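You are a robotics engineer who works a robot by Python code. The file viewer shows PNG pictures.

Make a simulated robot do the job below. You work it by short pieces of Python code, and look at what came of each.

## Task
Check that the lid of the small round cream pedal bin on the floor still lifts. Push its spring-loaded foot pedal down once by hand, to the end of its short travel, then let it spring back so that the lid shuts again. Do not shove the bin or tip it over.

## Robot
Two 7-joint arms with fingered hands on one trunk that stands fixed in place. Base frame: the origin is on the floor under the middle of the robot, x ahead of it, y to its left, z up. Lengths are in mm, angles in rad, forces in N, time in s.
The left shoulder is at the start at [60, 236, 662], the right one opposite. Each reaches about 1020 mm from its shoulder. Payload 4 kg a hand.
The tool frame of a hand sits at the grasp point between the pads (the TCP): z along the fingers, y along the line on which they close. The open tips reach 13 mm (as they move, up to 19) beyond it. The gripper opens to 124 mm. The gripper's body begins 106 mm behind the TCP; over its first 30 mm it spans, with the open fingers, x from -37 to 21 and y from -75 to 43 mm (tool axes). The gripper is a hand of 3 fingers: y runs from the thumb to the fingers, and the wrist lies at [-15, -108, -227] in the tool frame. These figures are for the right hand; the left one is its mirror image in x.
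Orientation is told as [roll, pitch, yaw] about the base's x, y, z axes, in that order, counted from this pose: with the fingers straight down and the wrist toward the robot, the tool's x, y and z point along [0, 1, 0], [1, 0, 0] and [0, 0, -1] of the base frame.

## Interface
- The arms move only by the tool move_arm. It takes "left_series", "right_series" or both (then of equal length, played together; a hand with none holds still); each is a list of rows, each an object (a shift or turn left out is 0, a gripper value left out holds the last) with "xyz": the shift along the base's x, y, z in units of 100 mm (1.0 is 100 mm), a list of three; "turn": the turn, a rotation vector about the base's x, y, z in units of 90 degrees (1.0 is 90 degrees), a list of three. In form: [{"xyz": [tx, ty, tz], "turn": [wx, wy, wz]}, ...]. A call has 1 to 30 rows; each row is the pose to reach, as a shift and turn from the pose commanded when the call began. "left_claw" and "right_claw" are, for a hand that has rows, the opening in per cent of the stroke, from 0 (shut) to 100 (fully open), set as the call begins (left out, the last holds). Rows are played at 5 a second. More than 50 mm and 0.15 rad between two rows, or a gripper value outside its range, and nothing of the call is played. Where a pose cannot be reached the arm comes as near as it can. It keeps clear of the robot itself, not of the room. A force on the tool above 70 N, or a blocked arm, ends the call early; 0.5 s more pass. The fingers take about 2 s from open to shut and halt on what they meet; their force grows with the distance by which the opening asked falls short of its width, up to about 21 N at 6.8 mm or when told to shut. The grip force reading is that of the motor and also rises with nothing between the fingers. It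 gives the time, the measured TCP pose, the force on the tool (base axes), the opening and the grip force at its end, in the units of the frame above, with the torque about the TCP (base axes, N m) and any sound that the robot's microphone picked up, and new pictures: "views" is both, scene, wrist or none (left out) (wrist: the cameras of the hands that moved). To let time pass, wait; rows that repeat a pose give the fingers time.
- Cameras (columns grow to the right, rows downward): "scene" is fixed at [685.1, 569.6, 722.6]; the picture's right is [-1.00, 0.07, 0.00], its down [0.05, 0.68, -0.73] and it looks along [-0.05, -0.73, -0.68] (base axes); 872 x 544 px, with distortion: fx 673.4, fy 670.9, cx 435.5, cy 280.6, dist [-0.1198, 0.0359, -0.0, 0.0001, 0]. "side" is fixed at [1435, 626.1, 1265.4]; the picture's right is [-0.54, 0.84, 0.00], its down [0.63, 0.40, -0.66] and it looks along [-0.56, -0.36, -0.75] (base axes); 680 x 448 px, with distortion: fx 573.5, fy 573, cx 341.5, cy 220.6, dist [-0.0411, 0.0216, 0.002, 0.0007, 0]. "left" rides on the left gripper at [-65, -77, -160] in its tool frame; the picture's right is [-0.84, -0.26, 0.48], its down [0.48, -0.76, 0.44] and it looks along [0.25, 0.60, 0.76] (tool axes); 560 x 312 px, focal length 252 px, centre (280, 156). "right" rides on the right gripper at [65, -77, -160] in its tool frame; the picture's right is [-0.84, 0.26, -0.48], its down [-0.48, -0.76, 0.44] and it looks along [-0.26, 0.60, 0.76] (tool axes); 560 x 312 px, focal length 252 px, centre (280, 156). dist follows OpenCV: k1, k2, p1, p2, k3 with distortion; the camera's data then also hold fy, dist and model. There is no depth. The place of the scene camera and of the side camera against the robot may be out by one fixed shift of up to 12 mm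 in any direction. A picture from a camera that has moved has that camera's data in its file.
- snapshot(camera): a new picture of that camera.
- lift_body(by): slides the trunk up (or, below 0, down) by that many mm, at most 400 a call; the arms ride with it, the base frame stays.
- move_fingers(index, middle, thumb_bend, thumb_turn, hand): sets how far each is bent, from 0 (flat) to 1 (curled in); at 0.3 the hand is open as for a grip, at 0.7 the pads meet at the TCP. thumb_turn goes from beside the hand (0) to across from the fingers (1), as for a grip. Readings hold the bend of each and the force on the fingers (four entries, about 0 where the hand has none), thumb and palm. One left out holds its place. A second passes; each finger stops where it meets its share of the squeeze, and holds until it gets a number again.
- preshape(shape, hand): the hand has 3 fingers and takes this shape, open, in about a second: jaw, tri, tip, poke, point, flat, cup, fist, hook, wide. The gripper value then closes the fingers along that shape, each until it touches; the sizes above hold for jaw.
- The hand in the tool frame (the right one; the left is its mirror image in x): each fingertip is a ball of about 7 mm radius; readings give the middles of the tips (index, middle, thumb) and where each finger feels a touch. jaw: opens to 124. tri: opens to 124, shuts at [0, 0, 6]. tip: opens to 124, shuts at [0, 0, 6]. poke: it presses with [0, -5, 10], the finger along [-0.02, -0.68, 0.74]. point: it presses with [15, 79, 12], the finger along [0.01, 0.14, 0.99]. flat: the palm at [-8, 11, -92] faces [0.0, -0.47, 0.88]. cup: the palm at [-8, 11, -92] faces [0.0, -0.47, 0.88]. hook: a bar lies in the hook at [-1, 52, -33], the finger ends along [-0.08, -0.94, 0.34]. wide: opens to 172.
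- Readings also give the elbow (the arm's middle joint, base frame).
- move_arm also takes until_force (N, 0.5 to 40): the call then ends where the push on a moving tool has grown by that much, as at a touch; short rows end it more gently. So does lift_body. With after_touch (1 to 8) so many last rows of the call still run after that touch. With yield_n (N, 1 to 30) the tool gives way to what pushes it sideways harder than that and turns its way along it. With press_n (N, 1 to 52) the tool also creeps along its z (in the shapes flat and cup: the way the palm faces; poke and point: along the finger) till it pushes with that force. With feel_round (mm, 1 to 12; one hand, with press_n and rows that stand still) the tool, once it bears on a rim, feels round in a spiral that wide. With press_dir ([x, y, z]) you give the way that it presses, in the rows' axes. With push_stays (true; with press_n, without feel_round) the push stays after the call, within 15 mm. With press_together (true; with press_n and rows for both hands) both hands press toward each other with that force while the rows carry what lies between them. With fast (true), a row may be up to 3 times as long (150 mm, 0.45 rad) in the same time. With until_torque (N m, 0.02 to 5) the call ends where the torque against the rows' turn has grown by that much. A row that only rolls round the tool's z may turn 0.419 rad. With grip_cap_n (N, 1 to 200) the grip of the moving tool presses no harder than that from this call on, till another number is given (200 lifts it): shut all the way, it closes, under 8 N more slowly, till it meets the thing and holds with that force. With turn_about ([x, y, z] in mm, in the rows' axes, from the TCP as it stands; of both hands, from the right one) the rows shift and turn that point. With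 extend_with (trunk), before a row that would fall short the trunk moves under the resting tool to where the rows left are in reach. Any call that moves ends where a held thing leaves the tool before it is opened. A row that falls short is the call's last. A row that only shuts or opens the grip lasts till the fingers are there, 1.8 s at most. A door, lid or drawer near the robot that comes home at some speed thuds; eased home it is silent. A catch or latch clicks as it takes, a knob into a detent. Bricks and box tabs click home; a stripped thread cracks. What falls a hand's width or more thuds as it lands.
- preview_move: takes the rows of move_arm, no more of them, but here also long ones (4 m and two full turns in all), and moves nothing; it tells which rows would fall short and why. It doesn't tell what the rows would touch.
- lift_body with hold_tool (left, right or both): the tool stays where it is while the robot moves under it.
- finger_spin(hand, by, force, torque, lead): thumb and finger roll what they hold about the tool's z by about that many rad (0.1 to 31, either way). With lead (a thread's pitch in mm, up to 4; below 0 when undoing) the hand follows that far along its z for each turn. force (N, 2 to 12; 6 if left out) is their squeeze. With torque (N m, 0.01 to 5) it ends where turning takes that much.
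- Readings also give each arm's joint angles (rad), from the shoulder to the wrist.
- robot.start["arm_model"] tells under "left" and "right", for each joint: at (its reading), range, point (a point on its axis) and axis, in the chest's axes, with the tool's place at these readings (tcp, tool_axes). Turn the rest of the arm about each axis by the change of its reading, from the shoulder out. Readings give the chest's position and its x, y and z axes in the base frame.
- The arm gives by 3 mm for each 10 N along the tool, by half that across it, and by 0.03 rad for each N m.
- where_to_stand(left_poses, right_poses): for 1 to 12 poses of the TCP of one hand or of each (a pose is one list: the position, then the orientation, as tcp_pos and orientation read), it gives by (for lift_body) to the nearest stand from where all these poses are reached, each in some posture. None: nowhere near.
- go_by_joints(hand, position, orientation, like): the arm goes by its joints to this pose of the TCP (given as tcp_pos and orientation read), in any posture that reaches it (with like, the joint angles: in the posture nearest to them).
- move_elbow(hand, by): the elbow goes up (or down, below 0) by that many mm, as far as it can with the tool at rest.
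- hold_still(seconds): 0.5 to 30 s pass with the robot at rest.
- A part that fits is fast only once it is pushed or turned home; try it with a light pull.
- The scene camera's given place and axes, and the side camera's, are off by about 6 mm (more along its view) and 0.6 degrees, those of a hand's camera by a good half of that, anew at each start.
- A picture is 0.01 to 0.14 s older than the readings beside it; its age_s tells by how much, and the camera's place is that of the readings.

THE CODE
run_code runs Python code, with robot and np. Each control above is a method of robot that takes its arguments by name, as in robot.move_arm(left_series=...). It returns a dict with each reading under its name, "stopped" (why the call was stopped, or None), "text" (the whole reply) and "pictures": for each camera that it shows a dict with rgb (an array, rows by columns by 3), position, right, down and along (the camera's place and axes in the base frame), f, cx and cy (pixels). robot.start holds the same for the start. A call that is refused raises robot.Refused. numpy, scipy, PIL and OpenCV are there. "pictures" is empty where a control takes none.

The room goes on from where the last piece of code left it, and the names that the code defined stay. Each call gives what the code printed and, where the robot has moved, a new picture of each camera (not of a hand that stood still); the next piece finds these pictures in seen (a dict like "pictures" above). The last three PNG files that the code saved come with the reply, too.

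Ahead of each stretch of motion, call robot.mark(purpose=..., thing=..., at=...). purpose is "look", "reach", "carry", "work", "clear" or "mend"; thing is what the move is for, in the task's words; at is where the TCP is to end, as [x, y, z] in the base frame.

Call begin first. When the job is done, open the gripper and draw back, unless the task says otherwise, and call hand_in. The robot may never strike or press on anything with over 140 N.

Request:
begin()

```text
The code runs in /workdir/runs/start0.
t: 0.0
left_tcp_pos: [503.4, 269.7, 233.6]
left_orientation: [0.0, 0.002, 0.0]
left_ft_force: [-0.2, 0.0, 0.2]
left_ft_torque: [0.0, -0.01, 0.02]
left_grip_width: 123.9
left_grasp_force: 0.0
left_shape: jaw
left_bend: [0.3, 0.3, 0.3, 0.98]
left_finger forces: [0.0, 0.0, 0.0, 0.1, 0.1, 0.0]
left_fingertips: [[-8.2, 69.0, 4.4], [8.8, 68.8, 5.4], [0.3, -69.1, 2.3]]
left_joint angles: [0.175, 0.953, -0.162, 2.279, 0.007, -0.798, -0.344]
left_elbow: [401.1, 367.5, 825.5]
right_tcp_pos: [571.0, -184.6, 257.2]
right_orientation: [-0.002, 0.002, -0.001]
right_ft_force: [-1.2, 0.2, -0.4]
right_ft_torque: [0.0, 0.0, -0.05]
right_grip_width: 123.8
right_grasp_force: 0.0
right_shape: jaw
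right_bend: [0.3, 0.3, 0.3, 0.98]
right_finger forces: [0.1, 0.0, 0.1, 0.1, 0.1, 0.1]
right_fingertips: [[8.4, 69.1, 5.0], [-9.3, 69.7, 5.3], [-0.1, -68.9, 2.5]]
right_joint angles: [-0.175, 0.998, -0.26, 2.133, 0.213, -0.627, -0.229]
right_elbow: [414.3, -251.0, 853.6]
trunk travel left (down, up): [-25.0, 565.0]
chest position: [1.7, -0.0, 663.0]
chest axes: [[1.0, -0.0002, -0.0024], [0.0002, 1.0, -0.0003], [0.0024, 0.0003, 1.0]]
at 0 s; pictures: scene, right, left, side
```

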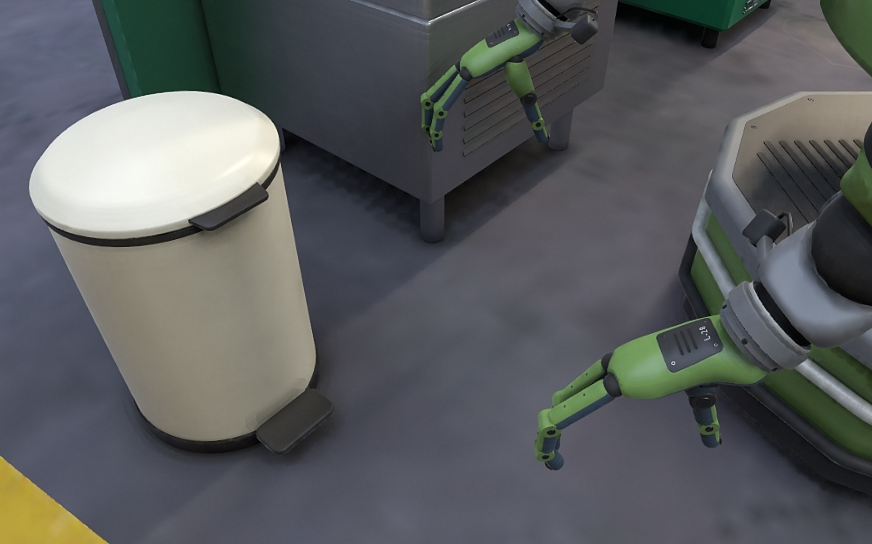

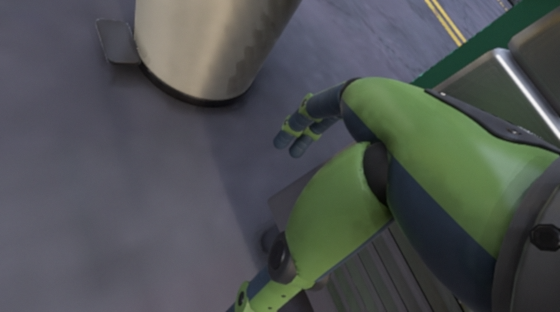

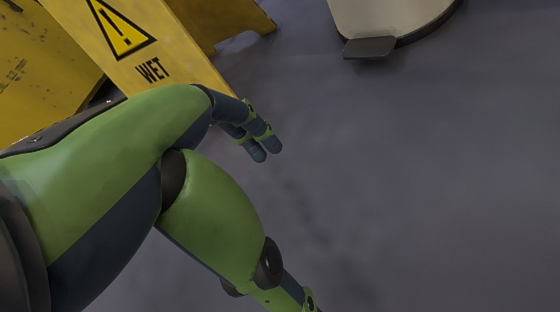

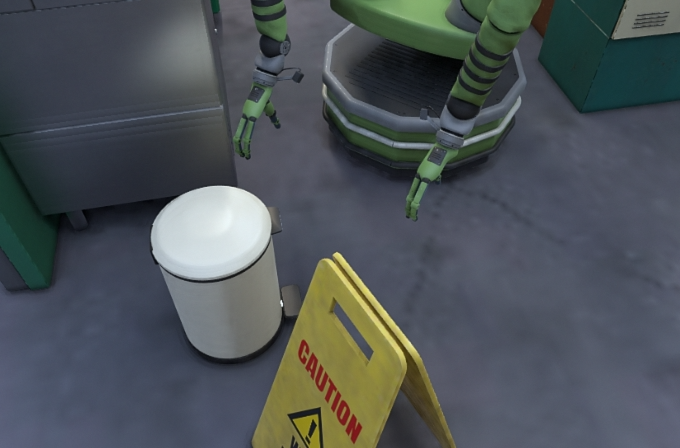

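```python
import cv2, numpy as np
from PIL import Image
P=robot.start['pictures']
for k,v in P.items():
    print(k,{a:(b if a!='rgb' else b.shape) for a,b in v.items()})
def crop(p,box,s,name):
    im=Image.fromarray(p['rgb']).crop(box); im=im.resize((im.width*s,im.height*s),Image.BICUBIC); im.save(name)
crop(P['scene'],(230,360,350,470),8,'a.png')
crop(P['left'],(320,10,420,80),10,'b.png')
crop(P['right'],(80,0,170,80),10,'c.png')
print(robot.start.keys())
print(robot.start['arm_model'])
```

```text
scene {'position': array([685.1, 569.6, 722.6]), 'right': array([-0.9976,  0.0695,  0.    ]), 'down': array([ 0.0475,  0.681 , -0.7308]), 'along': array([-0.0508, -0.729 , -0.6826]), 'f': 673.4, 'cx': 435.5, 'cy': 280.6, 'fy': 670.9, 'dist': array([-1.198e-01,  3.590e-02, -0.000e+00,  1.000e-04,  0.000e+00]), 'model': 'radial', 'age_s': 0.045, 'rgb': (544, 872, 3)}
right {'position': array([ 494.2, -119.1,  417.2]), 'right': array([ 0.2567, -0.8369,  0.4834]), 'down': array([-0.7604, -0.4837, -0.4334]), 'along': array([ 0.5965, -0.2563, -0.7605]), 'f': 252.5, 'cx': 280.0, 'cy': 156.0, 'age_s': 0.042, 'rgb': (312, 560, 3)}
left {'position': array([427. , 204.4, 393.4]), 'right': array([-0.2574, -0.8369, -0.483 ]), 'down': array([-0.7593,  0.4843, -0.4346]), 'along': array([ 0.5977,  0.255 , -0.7601]), 'f': 252.5, 'cx': 280.0, 'cy': 156.0, 'age_s': 0.045, 'rgb': (312, 560, 3)}
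side {'position': array([1435. ,  626.1, 1265.4]), 'right': array([-0.5389,  0.8424,  0.    ]), 'down': array([ 0.6314,  0.4039, -0.662 ]), 'along': array([-0.5577, -0.3567, -0.7495]), 'f': 573.5, 'cx': 341.5, 'cy': 220.6, 'fy': 573.0, 'dist': array([-0.0411,  0.0216,  0.002 ,  0.0007,  0.    ]), 'model': 'radial', 'age_s': 0.033, 'rgb': (448, 680, 3)}
dict_keys(['stopped', 'text', 't', 'left_tcp_pos', 'left_orientation', 'left_ft_force', 'left_ft_torque', 'left_grip_width', 'left_grasp_force', 'left_shape', 'left_bend', 'left_finger forces', 'left_fingertips', 'left_joint angles', 'left_elbow', 'right_tcp_pos', 'right_orientation', 'right_ft_force', 'right_ft_torque', 'right_grip_width', 'right_grasp_force', 'right_shape', 'right_bend', 'right_finger forces', 'right_fingertips', 'right_joint angles', 'right_elbow', 'trunk travel left (down, up)', 'chest position', 'chest axes', 'pictures', 'arm_model'])
{'left': {'at': [0.17401, 0.9526, -0.16144, 2.27957, 0.00663, -0.79709, -0.34435], 'range': [[-2.25147, 2.25147], [-1.46608, 2.05949], [-2.56563, 2.56563], [0.03491, 2.56563], [-2.86234, 2.86234], [-2.00713, 2.00713], [-3.00197, 3.00197]], 'point': [[58.8, 176.4, -161.2], [58.4, 235.4, 0.5], [154.0, 274.9, 59.9], [398.1, 365.7, 165.5], [422.3, 346.0, 44.2], [393.6, 285.1, -199.2], [435.9, 285.1, -255.0]], 'axis': [[-0.0023, 0.3426, 0.9395], [-0.1723, 0.9253, -0.3378], [-0.8014, -0.3311, -0.4981], [-0.2622, 0.943, -0.205], [0.1135, 0.2411, 0.9639], [-0.2685, 0.9415, -0.2039], [-0.6049, 0.0, 0.7963]], 'slides': [False, False, False, False, False, False, False], 'tcp': [502.0, 270.1, -425.5], 'tool_axes': [[0.0003, 1.0, 0.0003], [1.0, -0.0003, 0.0038], [0.0038, 0.0003, -1.0]]}, 'right': {'at': [-0.17401, 0.9985, -0.25936, 2.13244, 0.2131, -0.62657, -0.22916], 'range': [[-2.25147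, 2.25147], [-1.46608, 2.05949], [-2.56563, 2.56563], [0.03491, 2.56563], [-2.86234, 2.86234], [-2.00713, 2.00713], [-3.00197, 3.00197]], 'point': [[58.8, -176.8, -161.3], [58.4, -235.8, 0.4], [157.0, -241.7, 67.2], [409.1, -250.4, 191.1], [452.5, -233.5, 74.9], [461.4, -199.8, -175.2], [503.8, -199.8, -231.0]], 'axis': [[0.0023, 0.3432, -0.9393], [-0.1739, 0.9251, 0.3376], [0.8267, -0.0492, 0.5606], [-0.0308, 0.9907, 0.1324], [0.0352, 0.1335, -0.9904], [0.1812, 0.9738, 0.1377], [0.6049, 0.0001, -0.7963]], 'slides': [False, False, False, False, False, False, False], 'tcp': [569.9, -184.7, -401.5], 'tool_axes': [[0.0003, 1.0, 0.0003], [1.0, -0.0003, 0.0039], [0.0039, 0.0003, -1.0]]}}
at 0 s; pictures: a.png, b.png, c.png
```

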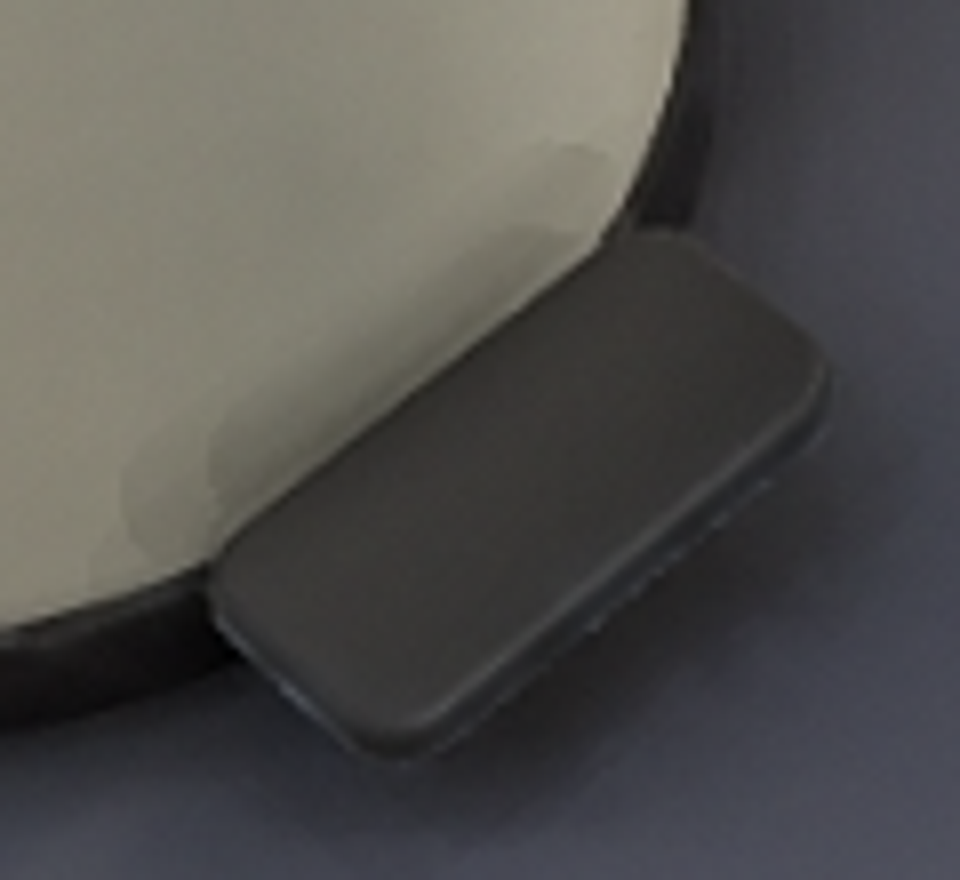

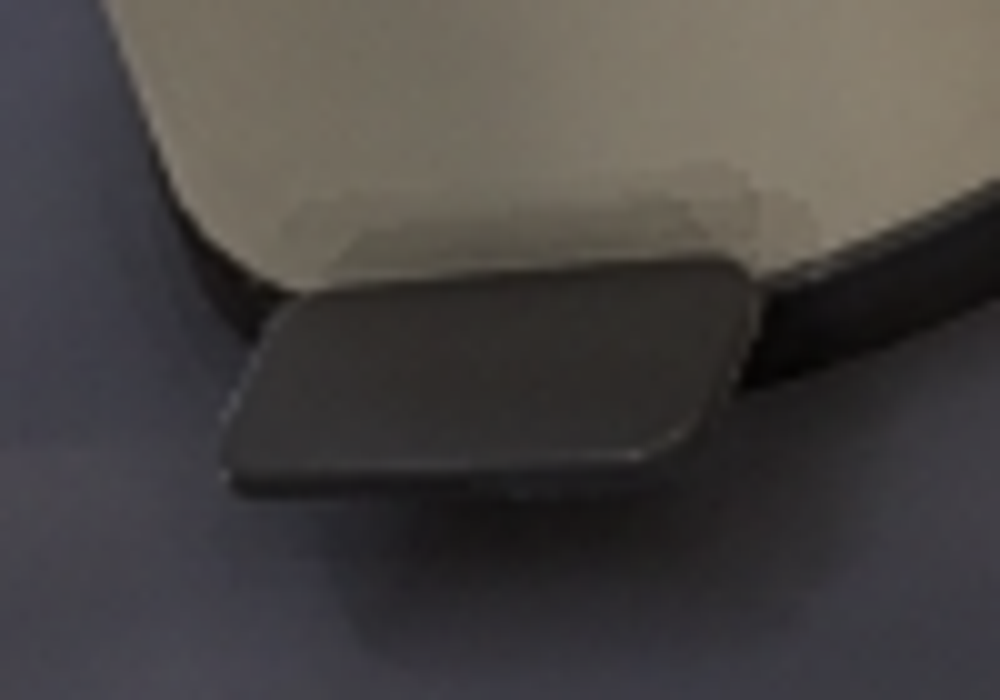

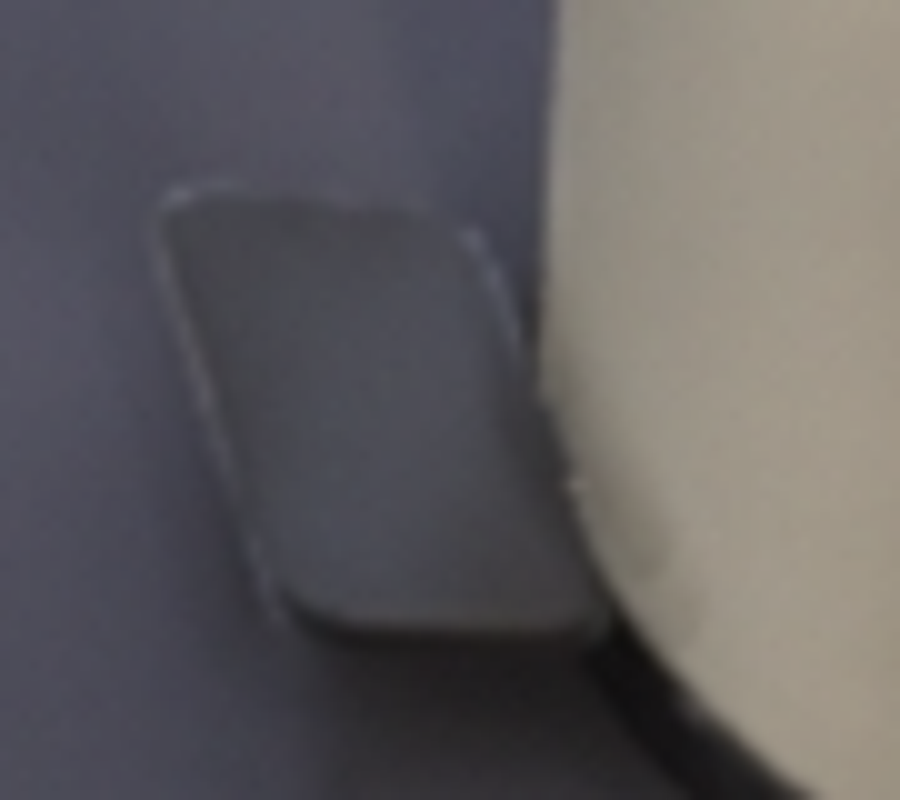

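```python
def ray(p,u,v):
    fy=p.get('fy',p['f'])
    if 'dist' in p:
        K=np.array([[p['f'],0,p['cx']],[0,fy,p['cy']],[0,0,1]])
        x,y=cv2.undistortPoints(np.array([[[u,v]]],float),K,np.array(p['dist']))[0,0]
    else: x,y=(u-p['cx'])/p['f'],(v-p['cy'])/fy
    d=p['right']*x+p['down']*y+p['along']
    return np.array(p['position']),d/np.linalg.norm(d)
def tri(rs):
    A=np.zeros((3,3));b=np.zeros(3)
    for o,d in rs:
        M=np.eye(3)-np.outer(d,d);A+=M;b+=M@o
    X=np.linalg.solve(A,b)
    return X,[round(float(np.linalg.norm(np.cross(X-o,d))),1) for o,d in rs]
def onz(p,u,v,z):
    o,d=ray(p,u,v);return o+d*(z-o[2])/d[2]
def proj(p,X):
    X=np.array(X,float)-p['position'];x=X@p['right']/(X@p['along']);y=X@p['down']/(X@p['along'])
    if 'dist' in p:
        k=p['dist'];r=x*x+y*y;s=1+k[0]*r+k[1]*r*r
        x,y=x*s+2*k[2]*x*y+k[3]*(r+2*x*x),y*s+k[2]*(r+2*y*y)+2*k[3]*x*y
    return np.array([p['cx']+p['f']*x,p['cy']+p.get('fy',p['f'])*y])
S={'A':(395,755),'B':(850,365),'C':(655,210),'D':(190,590)}
L={'A':(215,478),'B':(680,455),'C':(775,250),'D':(300,295)}
R={'A':(150,195),'B':(285,620),'C':(630,625),'D':(465,215)}
np.set_printoptions(precision=1,suppress=True)
for k in S:
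    rs=[ray(P['scene'],230+S[k][0]/8-.5,360+S[k][1]/8-.5),ray(P['left'],320+L[k][0]/10-.5,10+L[k][1]/10-.5),ray(P['right'],80+R[k][0]/10-.5,R[k][1]/10-.5)]
    print(k,tri(rs),tri(rs[1:]))
crop(P['scene'],(10,70,350,470),3,'a.png')
crop(P['side'],(130,160,440,448),4,'b.png')
```

```text
A (array([834.2, 137.2,  51.5]), [3.0, 3.1, 1.3]) (array([833.5, 138.3,  50.5]), [1.8, 1.8])
B (array([770.6,  74.4,  53.8]), [3.9, 3.9, 0.3]) (array([772.5,  76.3,  49.7]), [1.3, 1.3])
C (array([803.5,  40.3,  52.9]), [2.5, 4.3, 2.4]) (array([806.1,  41.4,  49.2]), [2.9, 2.9])
D (array([867.6, 105.7,  51.5]), [2.4, 4.0, 2.6]) (array([864.5, 105.9,  52.8]), [3.0, 3.0])
at 0 s; pictures: a.png, b.png
```

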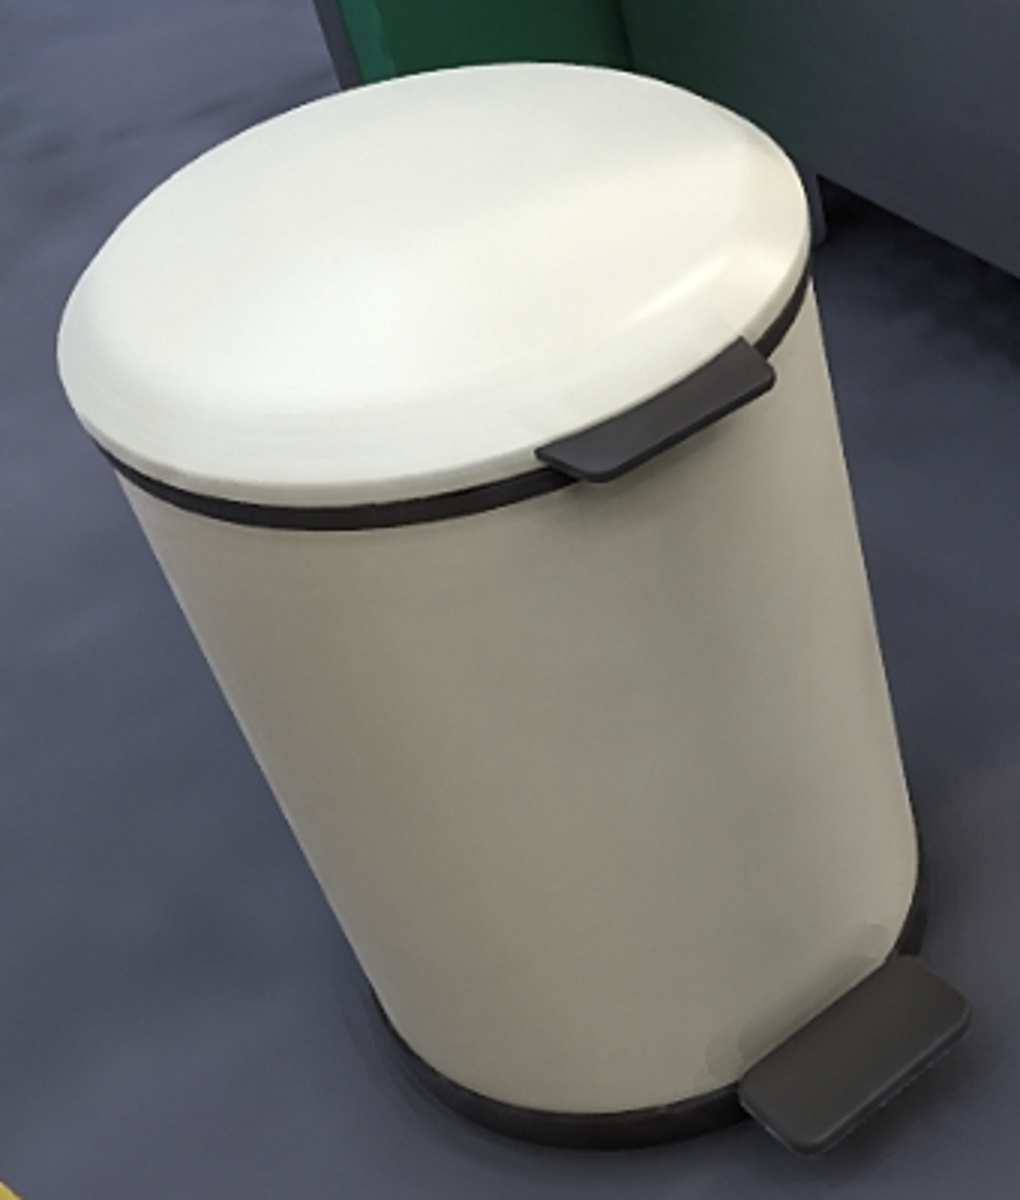

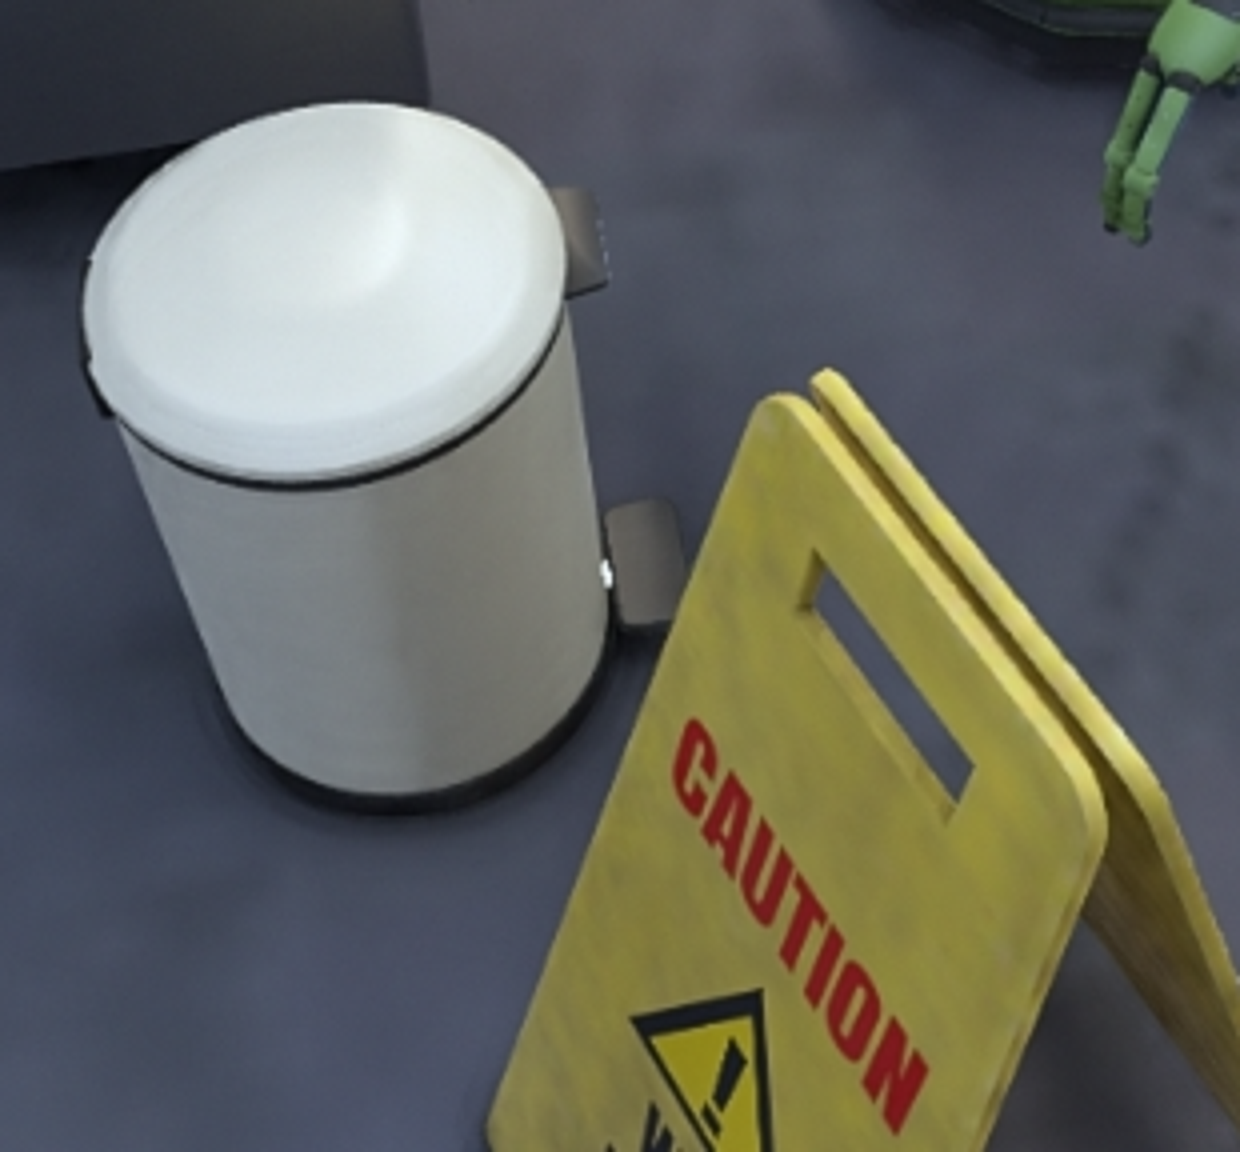

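```python
from scipy.spatial.transform import Rotation as Rot
print('tab',tri([ray(P['scene'],10+595/3,70+485/3),ray(P['side'],130+610/4,160+285/4)]),tri([ray(P['scene'],10+778/3,70+378/3),ray(P['side'],130+592/4,160+188/4)]))
pts=np.array([onz(P['scene'],10+u/3,70+v/3,0) for u,v in [(385,1050),(450,1110),(520,1140),(600,1150),(700,1137),(925,900)]]+[onz(P['right'],u,v,0) for u,v in [(160,89),(185,102),(210,106),(235,101)]])
A=np.c_[2*pts[:,:2],np.ones(len(pts))];s=np.linalg.lstsq(A,(pts[:,:2]**2).sum(1),rcond=None)[0];print('bin',s[:2],np.sqrt(s[2]+s[0]**2+s[1]**2))
print('sign feet',onz(P['left'],268,35,0),onz(P['left'],240,97,0),onz(P['left'],210,55,0),onz(P['side'],252,445,0))
for z in (500,600):print('sign top',onz(P['side'],335,253,z),onz(P['side'],418,355,z))
for z in (0,100,200):print('sign scene',onz(P['scene'],0,457,z),onz(P['scene'],108,543,z))
R0=np.array([[0,1,0],[1,0,0],[0,0,-1.]]).T
tipT=np.array([-15,79,12.])
cur=np.array(robot.start['left_tcp_pos'])
for yaw in (-20,-35,-45):
    Rw=Rot.from_euler('z',yaw,degrees=True).as_matrix()@R0
    rows=[]
    for z in (80,50,15):
        t=np.array([817,92,z])-Rw@tipT
        rows.append({'xyz':list((t-cur)/100),'turn':[0,0,yaw/90]})
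    print(yaw,t,robot.preview_move(left_series=rows)['text'])
```

```text
tab (array([851. , 106.9, 359.5]), [0.8, 0.8]) (array([802.6,  59.4, 361.2]), [0.3, 0.3])
bin [930.5 -15.5] 115.3372335405866
sign feet [1151.3  251.     0. ] [978.5 389.9   0. ] [1273.   459.5    0. ] [1153.4  212.5    0. ]
sign top [933.2 292.1 500. ] [1027.8  499.8  500. ]
sign top [998.8 335.7 600. ] [1081.   516.3  600. ]
sign scene [1211.3   90.7    0. ] [1035.8  212.2    0. ]
sign scene [1138.4  157.   100. ] [987.3 261.7 100. ]
sign scene [1065.6  223.3  200. ] [938.8 311.1 200. ]
-20 [747.9 133.1  27. ] every row is in reach
left fingertips at the last pose, as now bent (base frame): [[810.0, 102.0, 23.0], [815.0, 118.0, 23.0], [683.0, 157.0, 26.0]]
-35 [760.9 149.6  27. ] every row is in reach
left fingertips at the last pose, as now bent (base frame): [[812.0, 104.0, 23.0], [822.0, 118.0, 23.0], [704.0, 190.0, 26.0]]
-45 [771.7 158.5  27. ] every row is in reach
left fingertips at the last pose, as now bent (base frame): [[814.0, 104.0, 23.0], [826.0, 117.0, 23.0], [722.0, 208.0, 26.0]]
at 0 s; pictures: scene, side
```

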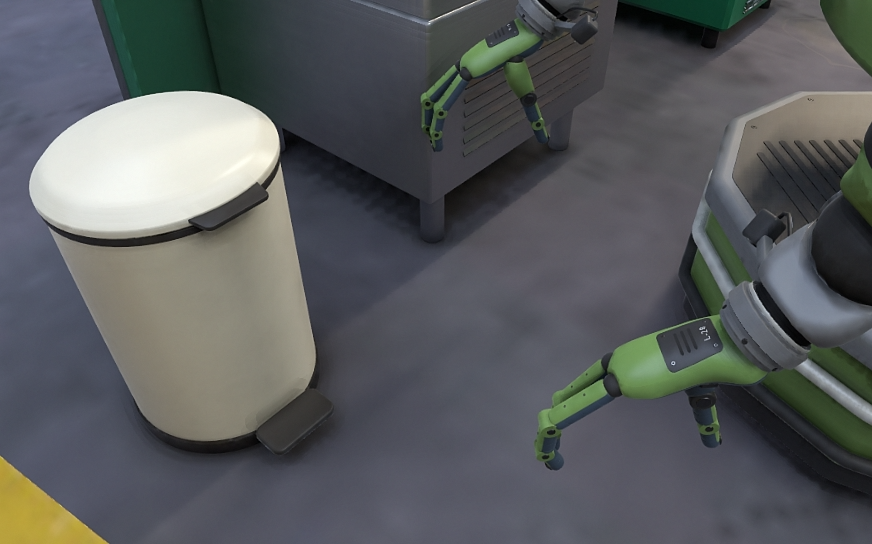

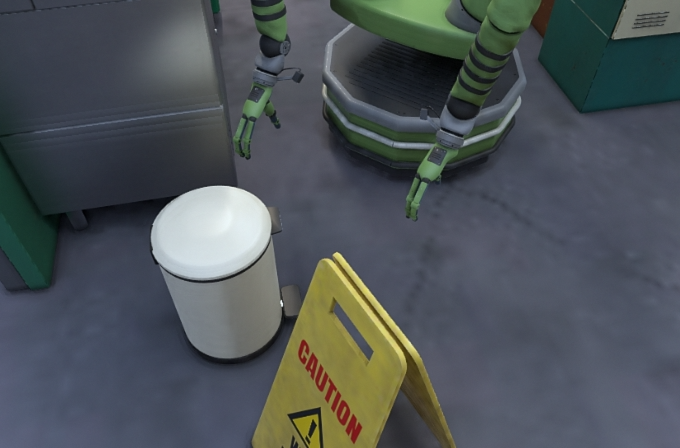

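```python
yaw=-40
Rw=Rot.from_euler('z',yaw,degrees=True).as_matrix()@R0
goal=np.array([817,92,78])-Rw@tipT
robot.mark(purpose='reach',thing='foot pedal of the bin',at=[float(x) for x in goal])
r=robot.preshape(shape='point',hand='left')
print(r['left_fingertips'],r['left_bend'])
cur=np.array(r['left_tcp_pos']);d=goal-cur
N=13;rows=[]
for i in range(1,N+1):
    s=0.5-0.5*np.cos(np.pi*i/N)
    sz=s**1.4; sxy=1-(1-s)**1.15
    rows.append({'xyz':[d[0]*sxy/100,d[1]*sxy/100,d[2]*sz/100],'turn':[0,0,yaw/90*s]})
print(np.linalg.norm(np.diff([[0,0,0]]+[q['xyz'] for q in rows],axis=0),axis=1).max())
r=robot.move_arm(left_series=rows,views='both')
print(r['text'])
```

```text
[[-13.9, 80.0, 3.4], [9.9, -12.3, -65.7], [-22.1, 53.1, -31.6]] [0.24, 0.97, 1.0, 0.86]
0.4025983695276998
t: 5.3
left_tcp_pos: [764.9, 154.2, 91.2]
left_orientation: [-0.005, 0.0, -0.699]
left_ft_force: [-0.7, 0.9, -0.5]
left_ft_torque: [-0.01, -0.04, 0.02]
left_grip_width: 0.0
left_grasp_force: 0.3
left_shape: point
left_bend: [0.24, 1.0, 1.0, 0.89]
left_finger forces: [0.0, 0.0, 0.0, 0.0, 0.1, 0.0]
left_fingertips: [[-14.7, 78.1, 5.4], [11.0, -12.7, -71.6], [-20.3, 49.8, -30.5]]
left_joint angles: [0.393, 1.618, 0.429, 0.955, -0.637, 0.206, -0.682]
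left_elbow: [430.0, 345.5, 562.0]
right_tcp_pos: [571.3, -184.6, 257.4]
right_orientation: [-0.002, 0.002, -0.001]
right_ft_force: [-0.7, 0.2, 0.5]
right_ft_torque: [-0.02, 0.01, -0.01]
right_grip_width: 123.8
right_grasp_force: 0.0
right_shape: jaw
right_bend: [0.3, 0.3, 0.3, 0.98]
right_finger forces: [0.1, 0.0, 0.0, 0.0, 0.0, 0.1]
right_fingertips: [[8.4, 69.1, 5.0], [-9.3, 69.7, 5.3], [-0.1, -68.9, 2.5]]
right_joint angles: [-0.175, 0.998, -0.26, 2.133, 0.215, -0.625, -0.23]
right_elbow: [414.3, -251.0, 853.6]
left joints allow a turn about the tool's z of: [0.524, -1.92]
trunk travel left (down, up): [-25.0, 565.0]
chest position: [2.0, -0.0, 663.0]
chest axes: [[1.0, 0.0, -0.0028], [0.0, 1.0, -0.0002], [0.0028, 0.0002, 1.0]]
at 5 s; pictures: scene, left, side
```

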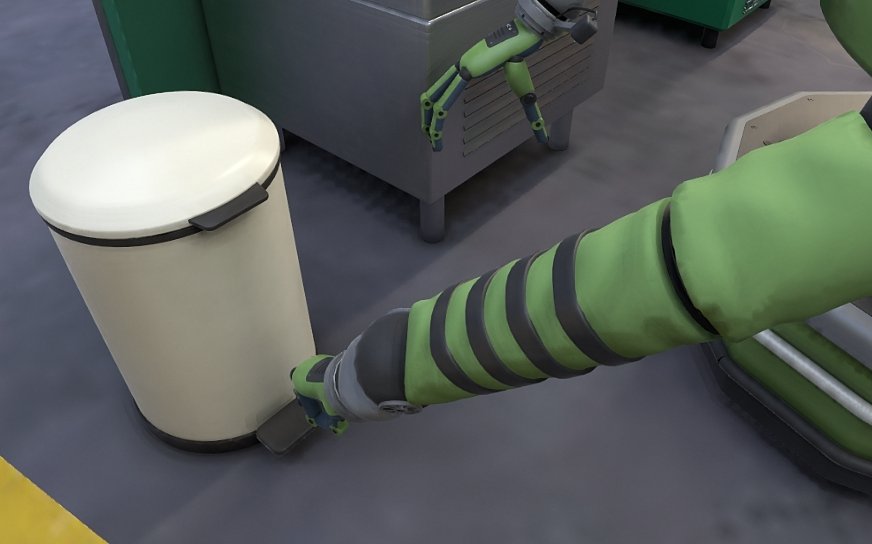

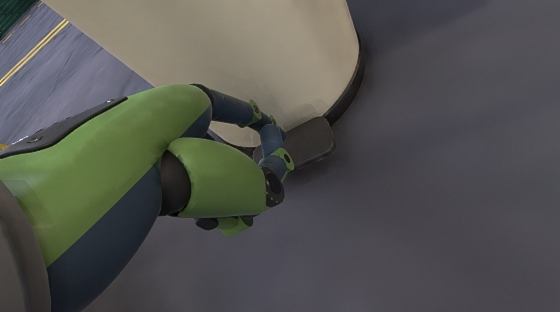

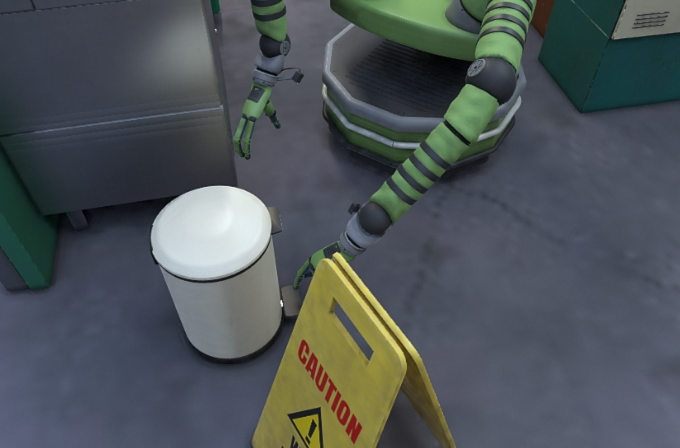

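```python
def tips(r):
    Rm=Rot.from_euler('xyz',r['left_orientation']).as_matrix()@R0
    return np.array(r['left_tcp_pos'])+np.array(r['left_fingertips'])@Rm.T
print(tips(r))
C=np.array([[834,137,51],[771,75,51],[804,41,51],[867,105,51.]])
def over(p,box,s,name,pts):
    im=np.array(Image.fromarray(p['rgb']).crop(box).resize(((box[2]-box[0])*s,(box[3]-box[1])*s),Image.BICUBIC))
    im=(255*(im/255.)**0.7).astype(np.uint8)
    for X,c in pts:
        q=(proj(p,X)+.5-box[:2])*s;cv2.circle(im,(int(q[0]),int(q[1])),5,c,-1)
    Image.fromarray(im).save(name)
t=tips(r)[0]
pts=[(c,(255,0,0)) for c in C]+[(t,(0,255,255)),([t[0],t[1],51],(255,255,0))]
over(seen['left'],(220,80,370,200),7,'a.png',pts)
over(seen['side'],(260,240,350,330),10,'b.png',pts)
```

```text
[[815.2  92.7  85.9]
 [762.5 171.1 162.7]
 [790.1 106.7 121.8]]
at 5 s; pictures: a.png, b.png
```

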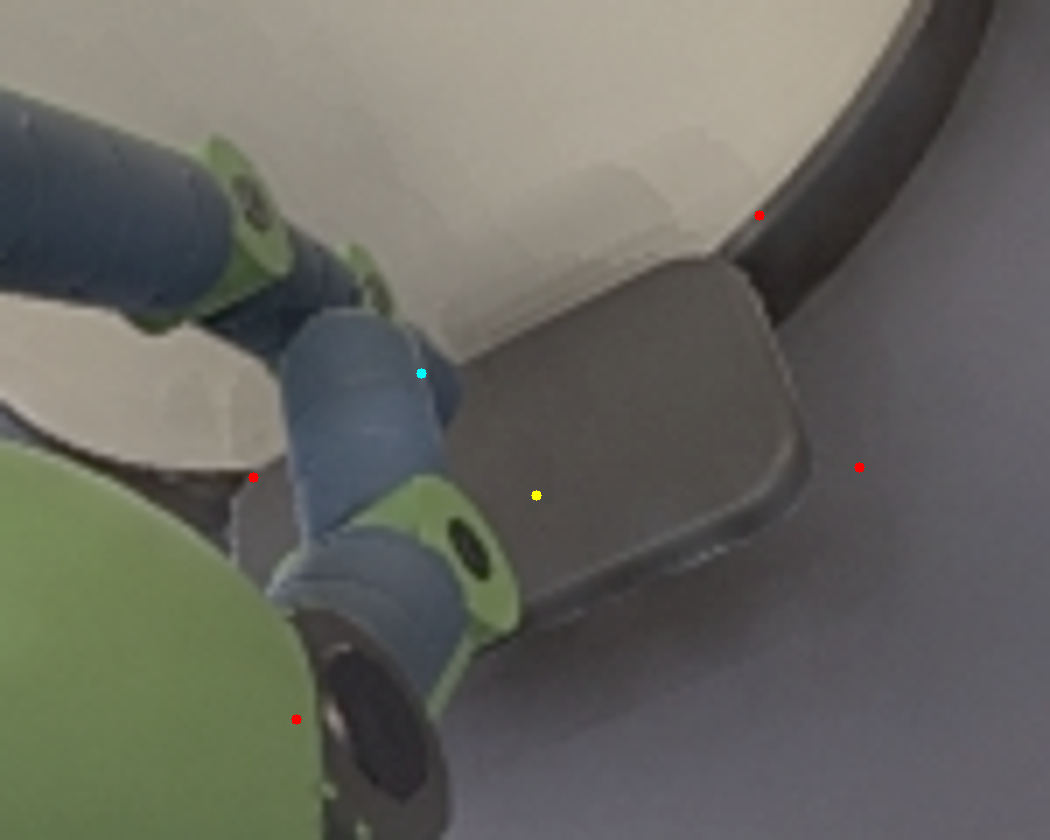

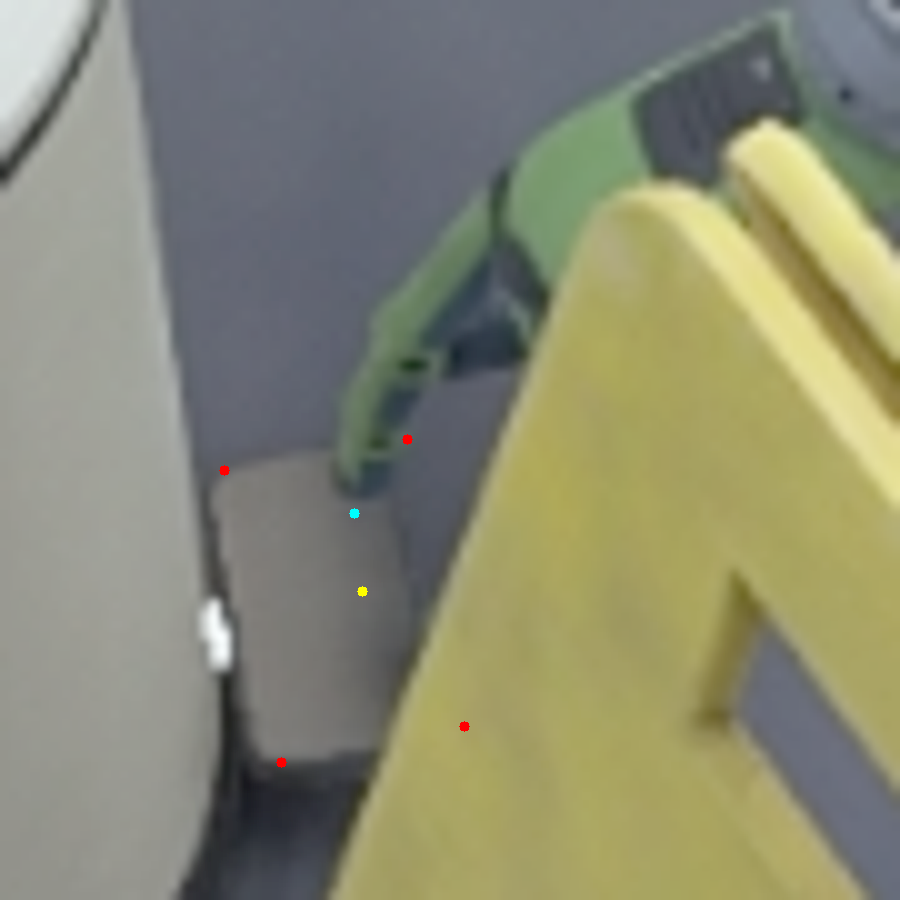

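```python
cur=np.array(r['left_tcp_pos'])
dz=[5,10,15,20,24,27]+[27+2*i for i in range(1,20)]
rows=[{'xyz':[0.04*min(1,z/20),0,-z/100]} for z in dz]
robot.mark(purpose='work',thing='foot pedal of the bin',at=[float(cur[0]+4),float(cur[1]),float(cur[2]-55)])
r=robot.move_arm(left_series=rows,until_force=16,views='both')
print(r['text']);print(tips(r))
```

```text
t: 9.6
left_tcp_pos: [772.8, 153.9, 50.3]
left_orientation: [-0.004, -0.047, -0.7]
left_ft_force: [0.0, 0.4, 2.6]
left_ft_torque: [-0.19, -0.16, 0.0]
left_grip_width: 118.1
left_grasp_force: 0.0
left_shape: point
left_bend: [0.26, 1.0, 1.0, 0.89]
left_finger forces: [2.9, 0.0, 0.1, 0.0, 0.0, 0.1]
left_fingertips: [[-12.9, 76.1, 5.4], [11.0, -12.7, -71.6], [-20.3, 49.8, -30.5]]
left_touch: [[-14.4, 75.4, 11.2], -, -]
left_joint angles: [0.45, 1.773, 0.583, 0.778, -0.649, 0.253, -0.867]
left_elbow: [416.2, 332.5, 506.3]
right_tcp_pos: [571.4, -185.0, 257.6]
right_orientation: [-0.002, 0.002, -0.002]
right_ft_force: [0.8, 0.1, -0.3]
right_ft_torque: [0.03, 0.02, 0.0]
right_grip_width: 123.8
right_grasp_force: 0.1
right_shape: jaw
right_bend: [0.3, 0.3, 0.3, 0.98]
right_finger forces: [0.0, 0.1, 0.0, 0.1, 0.1, 0.0]
right_fingertips: [[8.4, 69.1, 5.0], [-9.3, 69.7, 5.3], [-0.1, -68.9, 2.5]]
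right_joint angles: [-0.175, 0.997, -0.26, 2.133, 0.215, -0.623, -0.23]
right_elbow: [414.3, -251.0, 853.6]
left joints allow a turn about the tool's z of: [0.349, -1.222]
trunk travel left (down, up): [-25.0, 565.0]
chest position: [2.0, -0.2, 662.8]
chest axes: [[1.0, -0.0005, -0.0026], [0.0005, 1.0, -0.0002], [0.0026, 0.0002, 1.0]]
stopped in row 19 (left hand): the force on the tool changed by as much as was asked; the commanded pose now lies on the row's line, as far along as the tool got
[[822.8  94.9  48.5]
 [767.8 172.9 121.2]
 [796.7 107.3  83.2]]
at 10 s; pictures: scene, left, side
```

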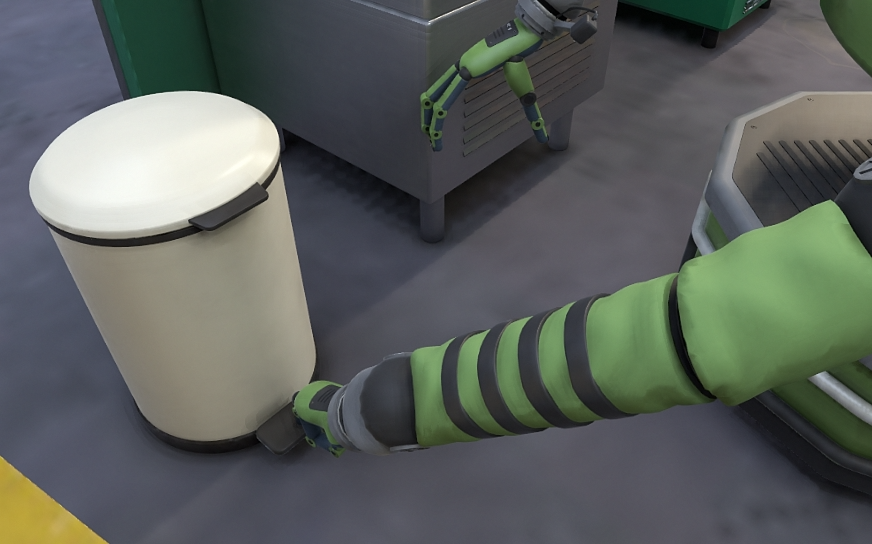

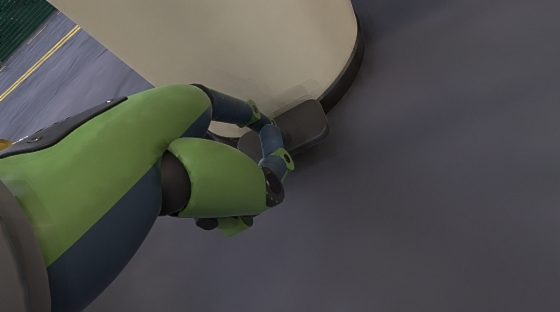

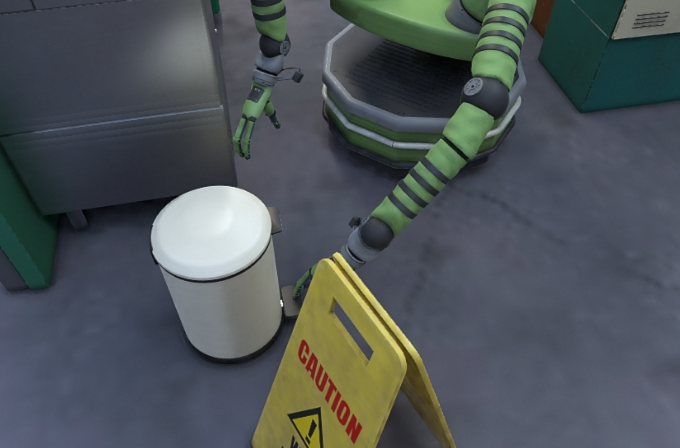

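```python
t=tips(r)[0]
pts=[(t,(0,255,255)),([t[0],t[1],t[2]-7],(255,255,0))]
over(seen['left'],(220,70,370,190),7,'a.png',pts)
def g(a):return (255*(a/255.)**0.6).astype(np.uint8)
a=np.hstack([P['scene']['rgb'][370:470,230:340],seen['scene']['rgb'][370:470,230:340]])
Image.fromarray(g(a)).resize((a.shape[1]*6,a.shape[0]*6),Image.BICUBIC).save('b.png')
a=np.hstack([P['side']['rgb'][260:330,265:325],seen['side']['rgb'][260:330,265:325]])
Image.fromarray(g(a)).resize((a.shape[1]*10,a.shape[0]*10),Image.BICUBIC).save('c.png')
```

```text
at 10 s; pictures: a.png, b.png, c.png
```

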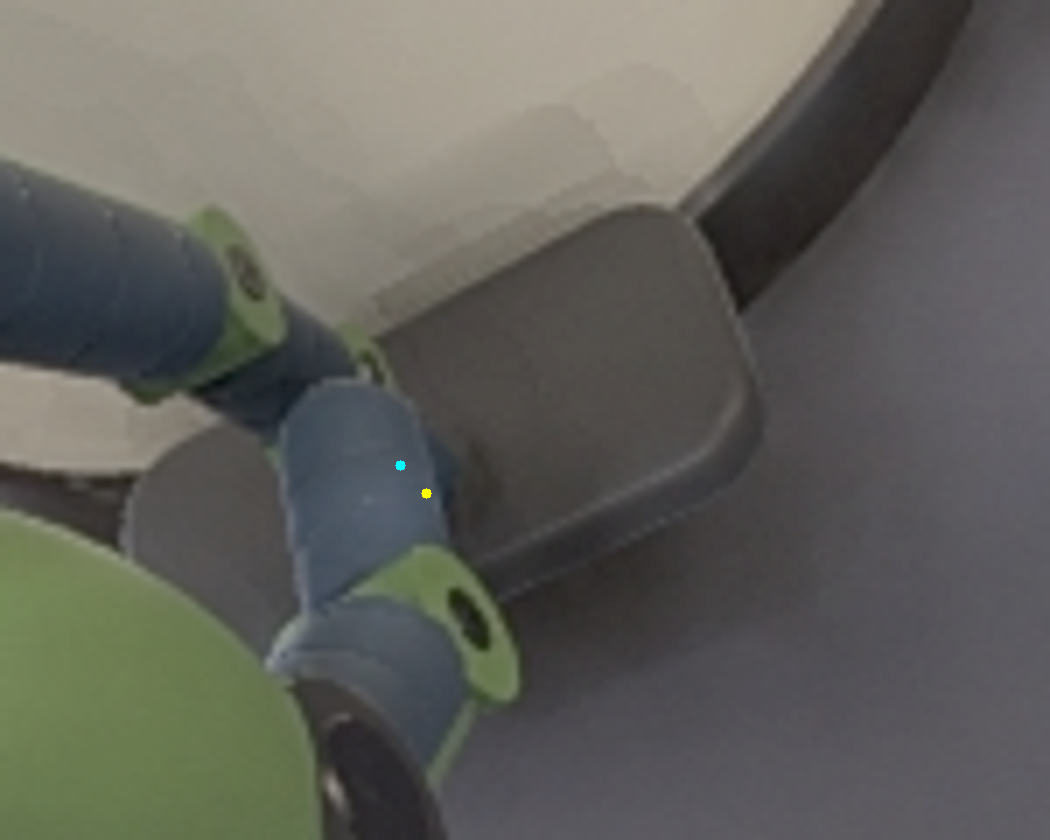

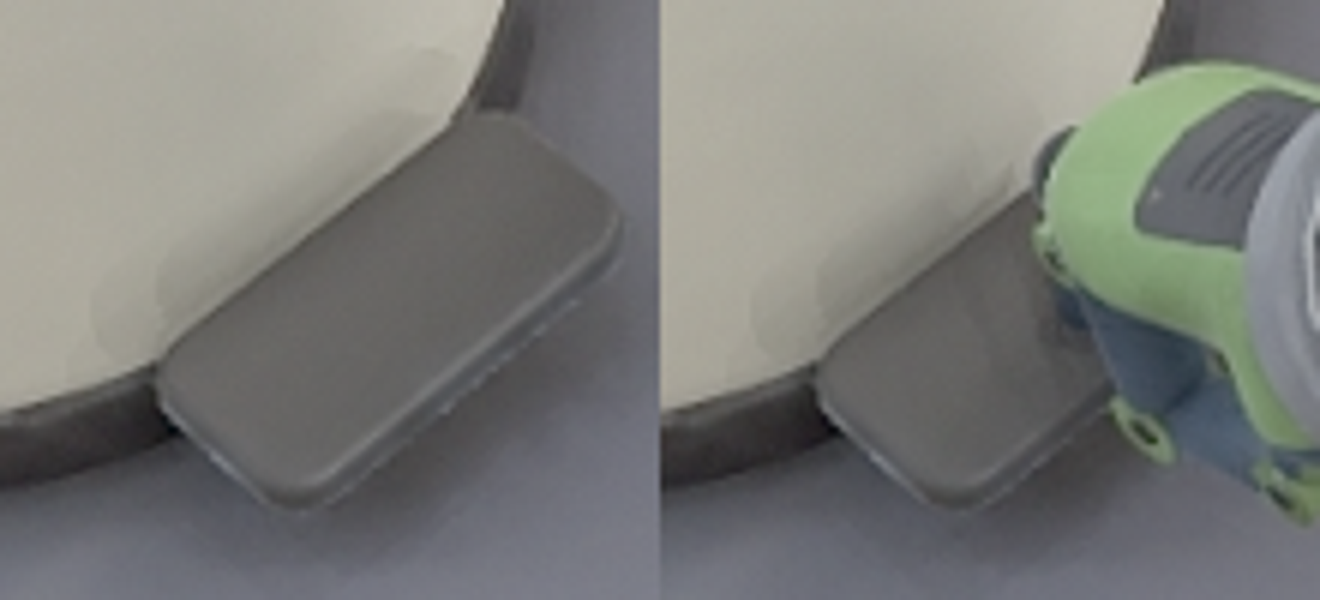

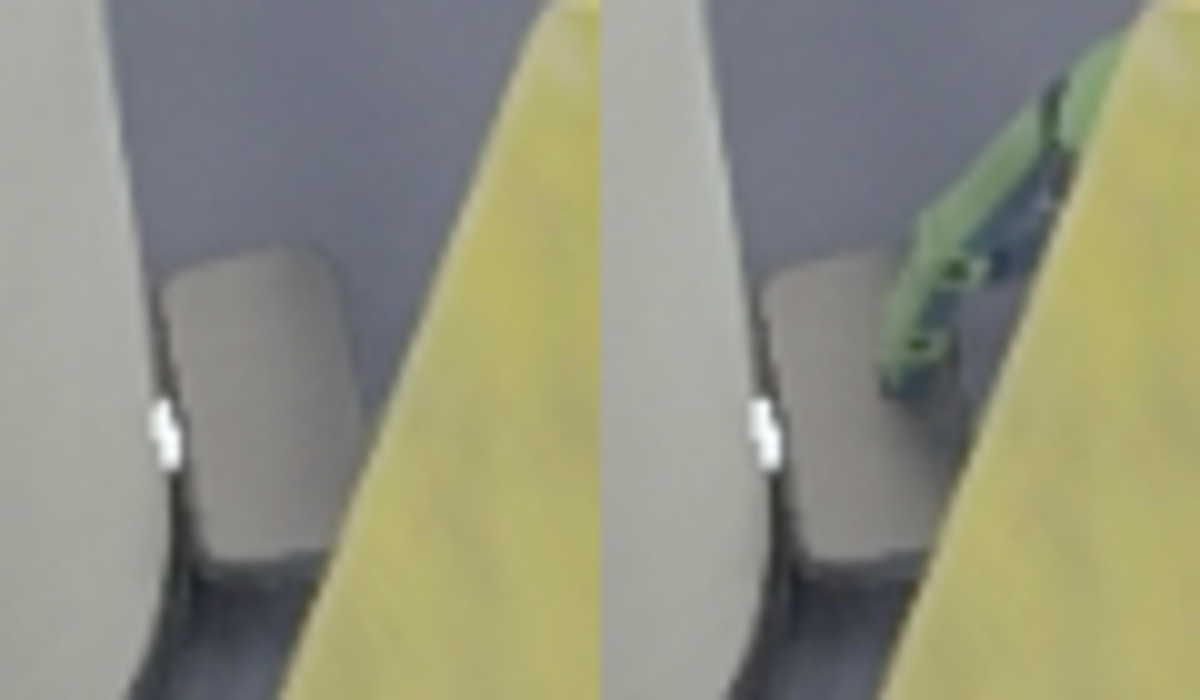

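```python
print(robot.preview_move(left_series=[{'xyz':[0,0,-0.2]},{'xyz':[0,0,-0.45]}])['text'])
cur=np.array(r['left_tcp_pos'])
robot.mark(purpose='work',thing='foot pedal of the bin',at=[float(cur[0]),float(cur[1]),float(cur[2]-20)])
rows=[{'xyz':[0,0,-z/100]} for z in (3,6.5,10,13,16,18.5,20)]
r=robot.move_arm(left_series=rows,views='both')
def show(r):
    print('\n'.join(l for l in r['text'].split('\n') if not l.startswith('right')));print(tips(r))
show(r)
```

```text
every row is in reach
left fingertips at the last pose, as now bent (base frame): [[821.0, 95.0, 2.0], [767.0, 171.0, 76.0], [796.0, 107.0, 36.0]]
t: 11.6
left_tcp_pos: [773.4, 154.3, 36.0]
left_orientation: [-0.008, -0.073, -0.701]
left_ft_force: [-3.7, 2.6, 12.9]
left_ft_torque: [-0.86, -0.65, -0.16]
left_grip_width: 0.1
left_grasp_force: 0.2
left_shape: point
left_bend: [0.24, 1.0, 1.0, 0.89]
left_finger forces: [13.3, 0.1, 0.1, 0.0, 0.1, 0.0]
left_fingertips: [[-15.2, 79.3, 4.6], [11.0, -12.7, -71.6], [-20.3, 49.8, -30.5]]
left_touch: [[-16.6, 82.0, 8.8], -, -]
left_joint angles: [0.473, 1.843, 0.67, 0.698, -0.646, 0.281, -0.977]
left_elbow: [404.7, 327.7, 483.2]
left joints allow a turn about the tool's z of: [0.175, -1.047]
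trunk travel left (down, up): [-25.0, 565.0]
chest position: [1.4, -0.1, 663.0]
chest axes: [[1.0, -0.0002, -0.0019], [0.0002, 1.0, -0.0001], [0.0019, 0.0001, 1.0]]
[[824.3  91.4  37.3]
 [767.2 174.7 106.4]
 [796.7 108.4  70.2]]
at 12 s; pictures: scene, left, side
```

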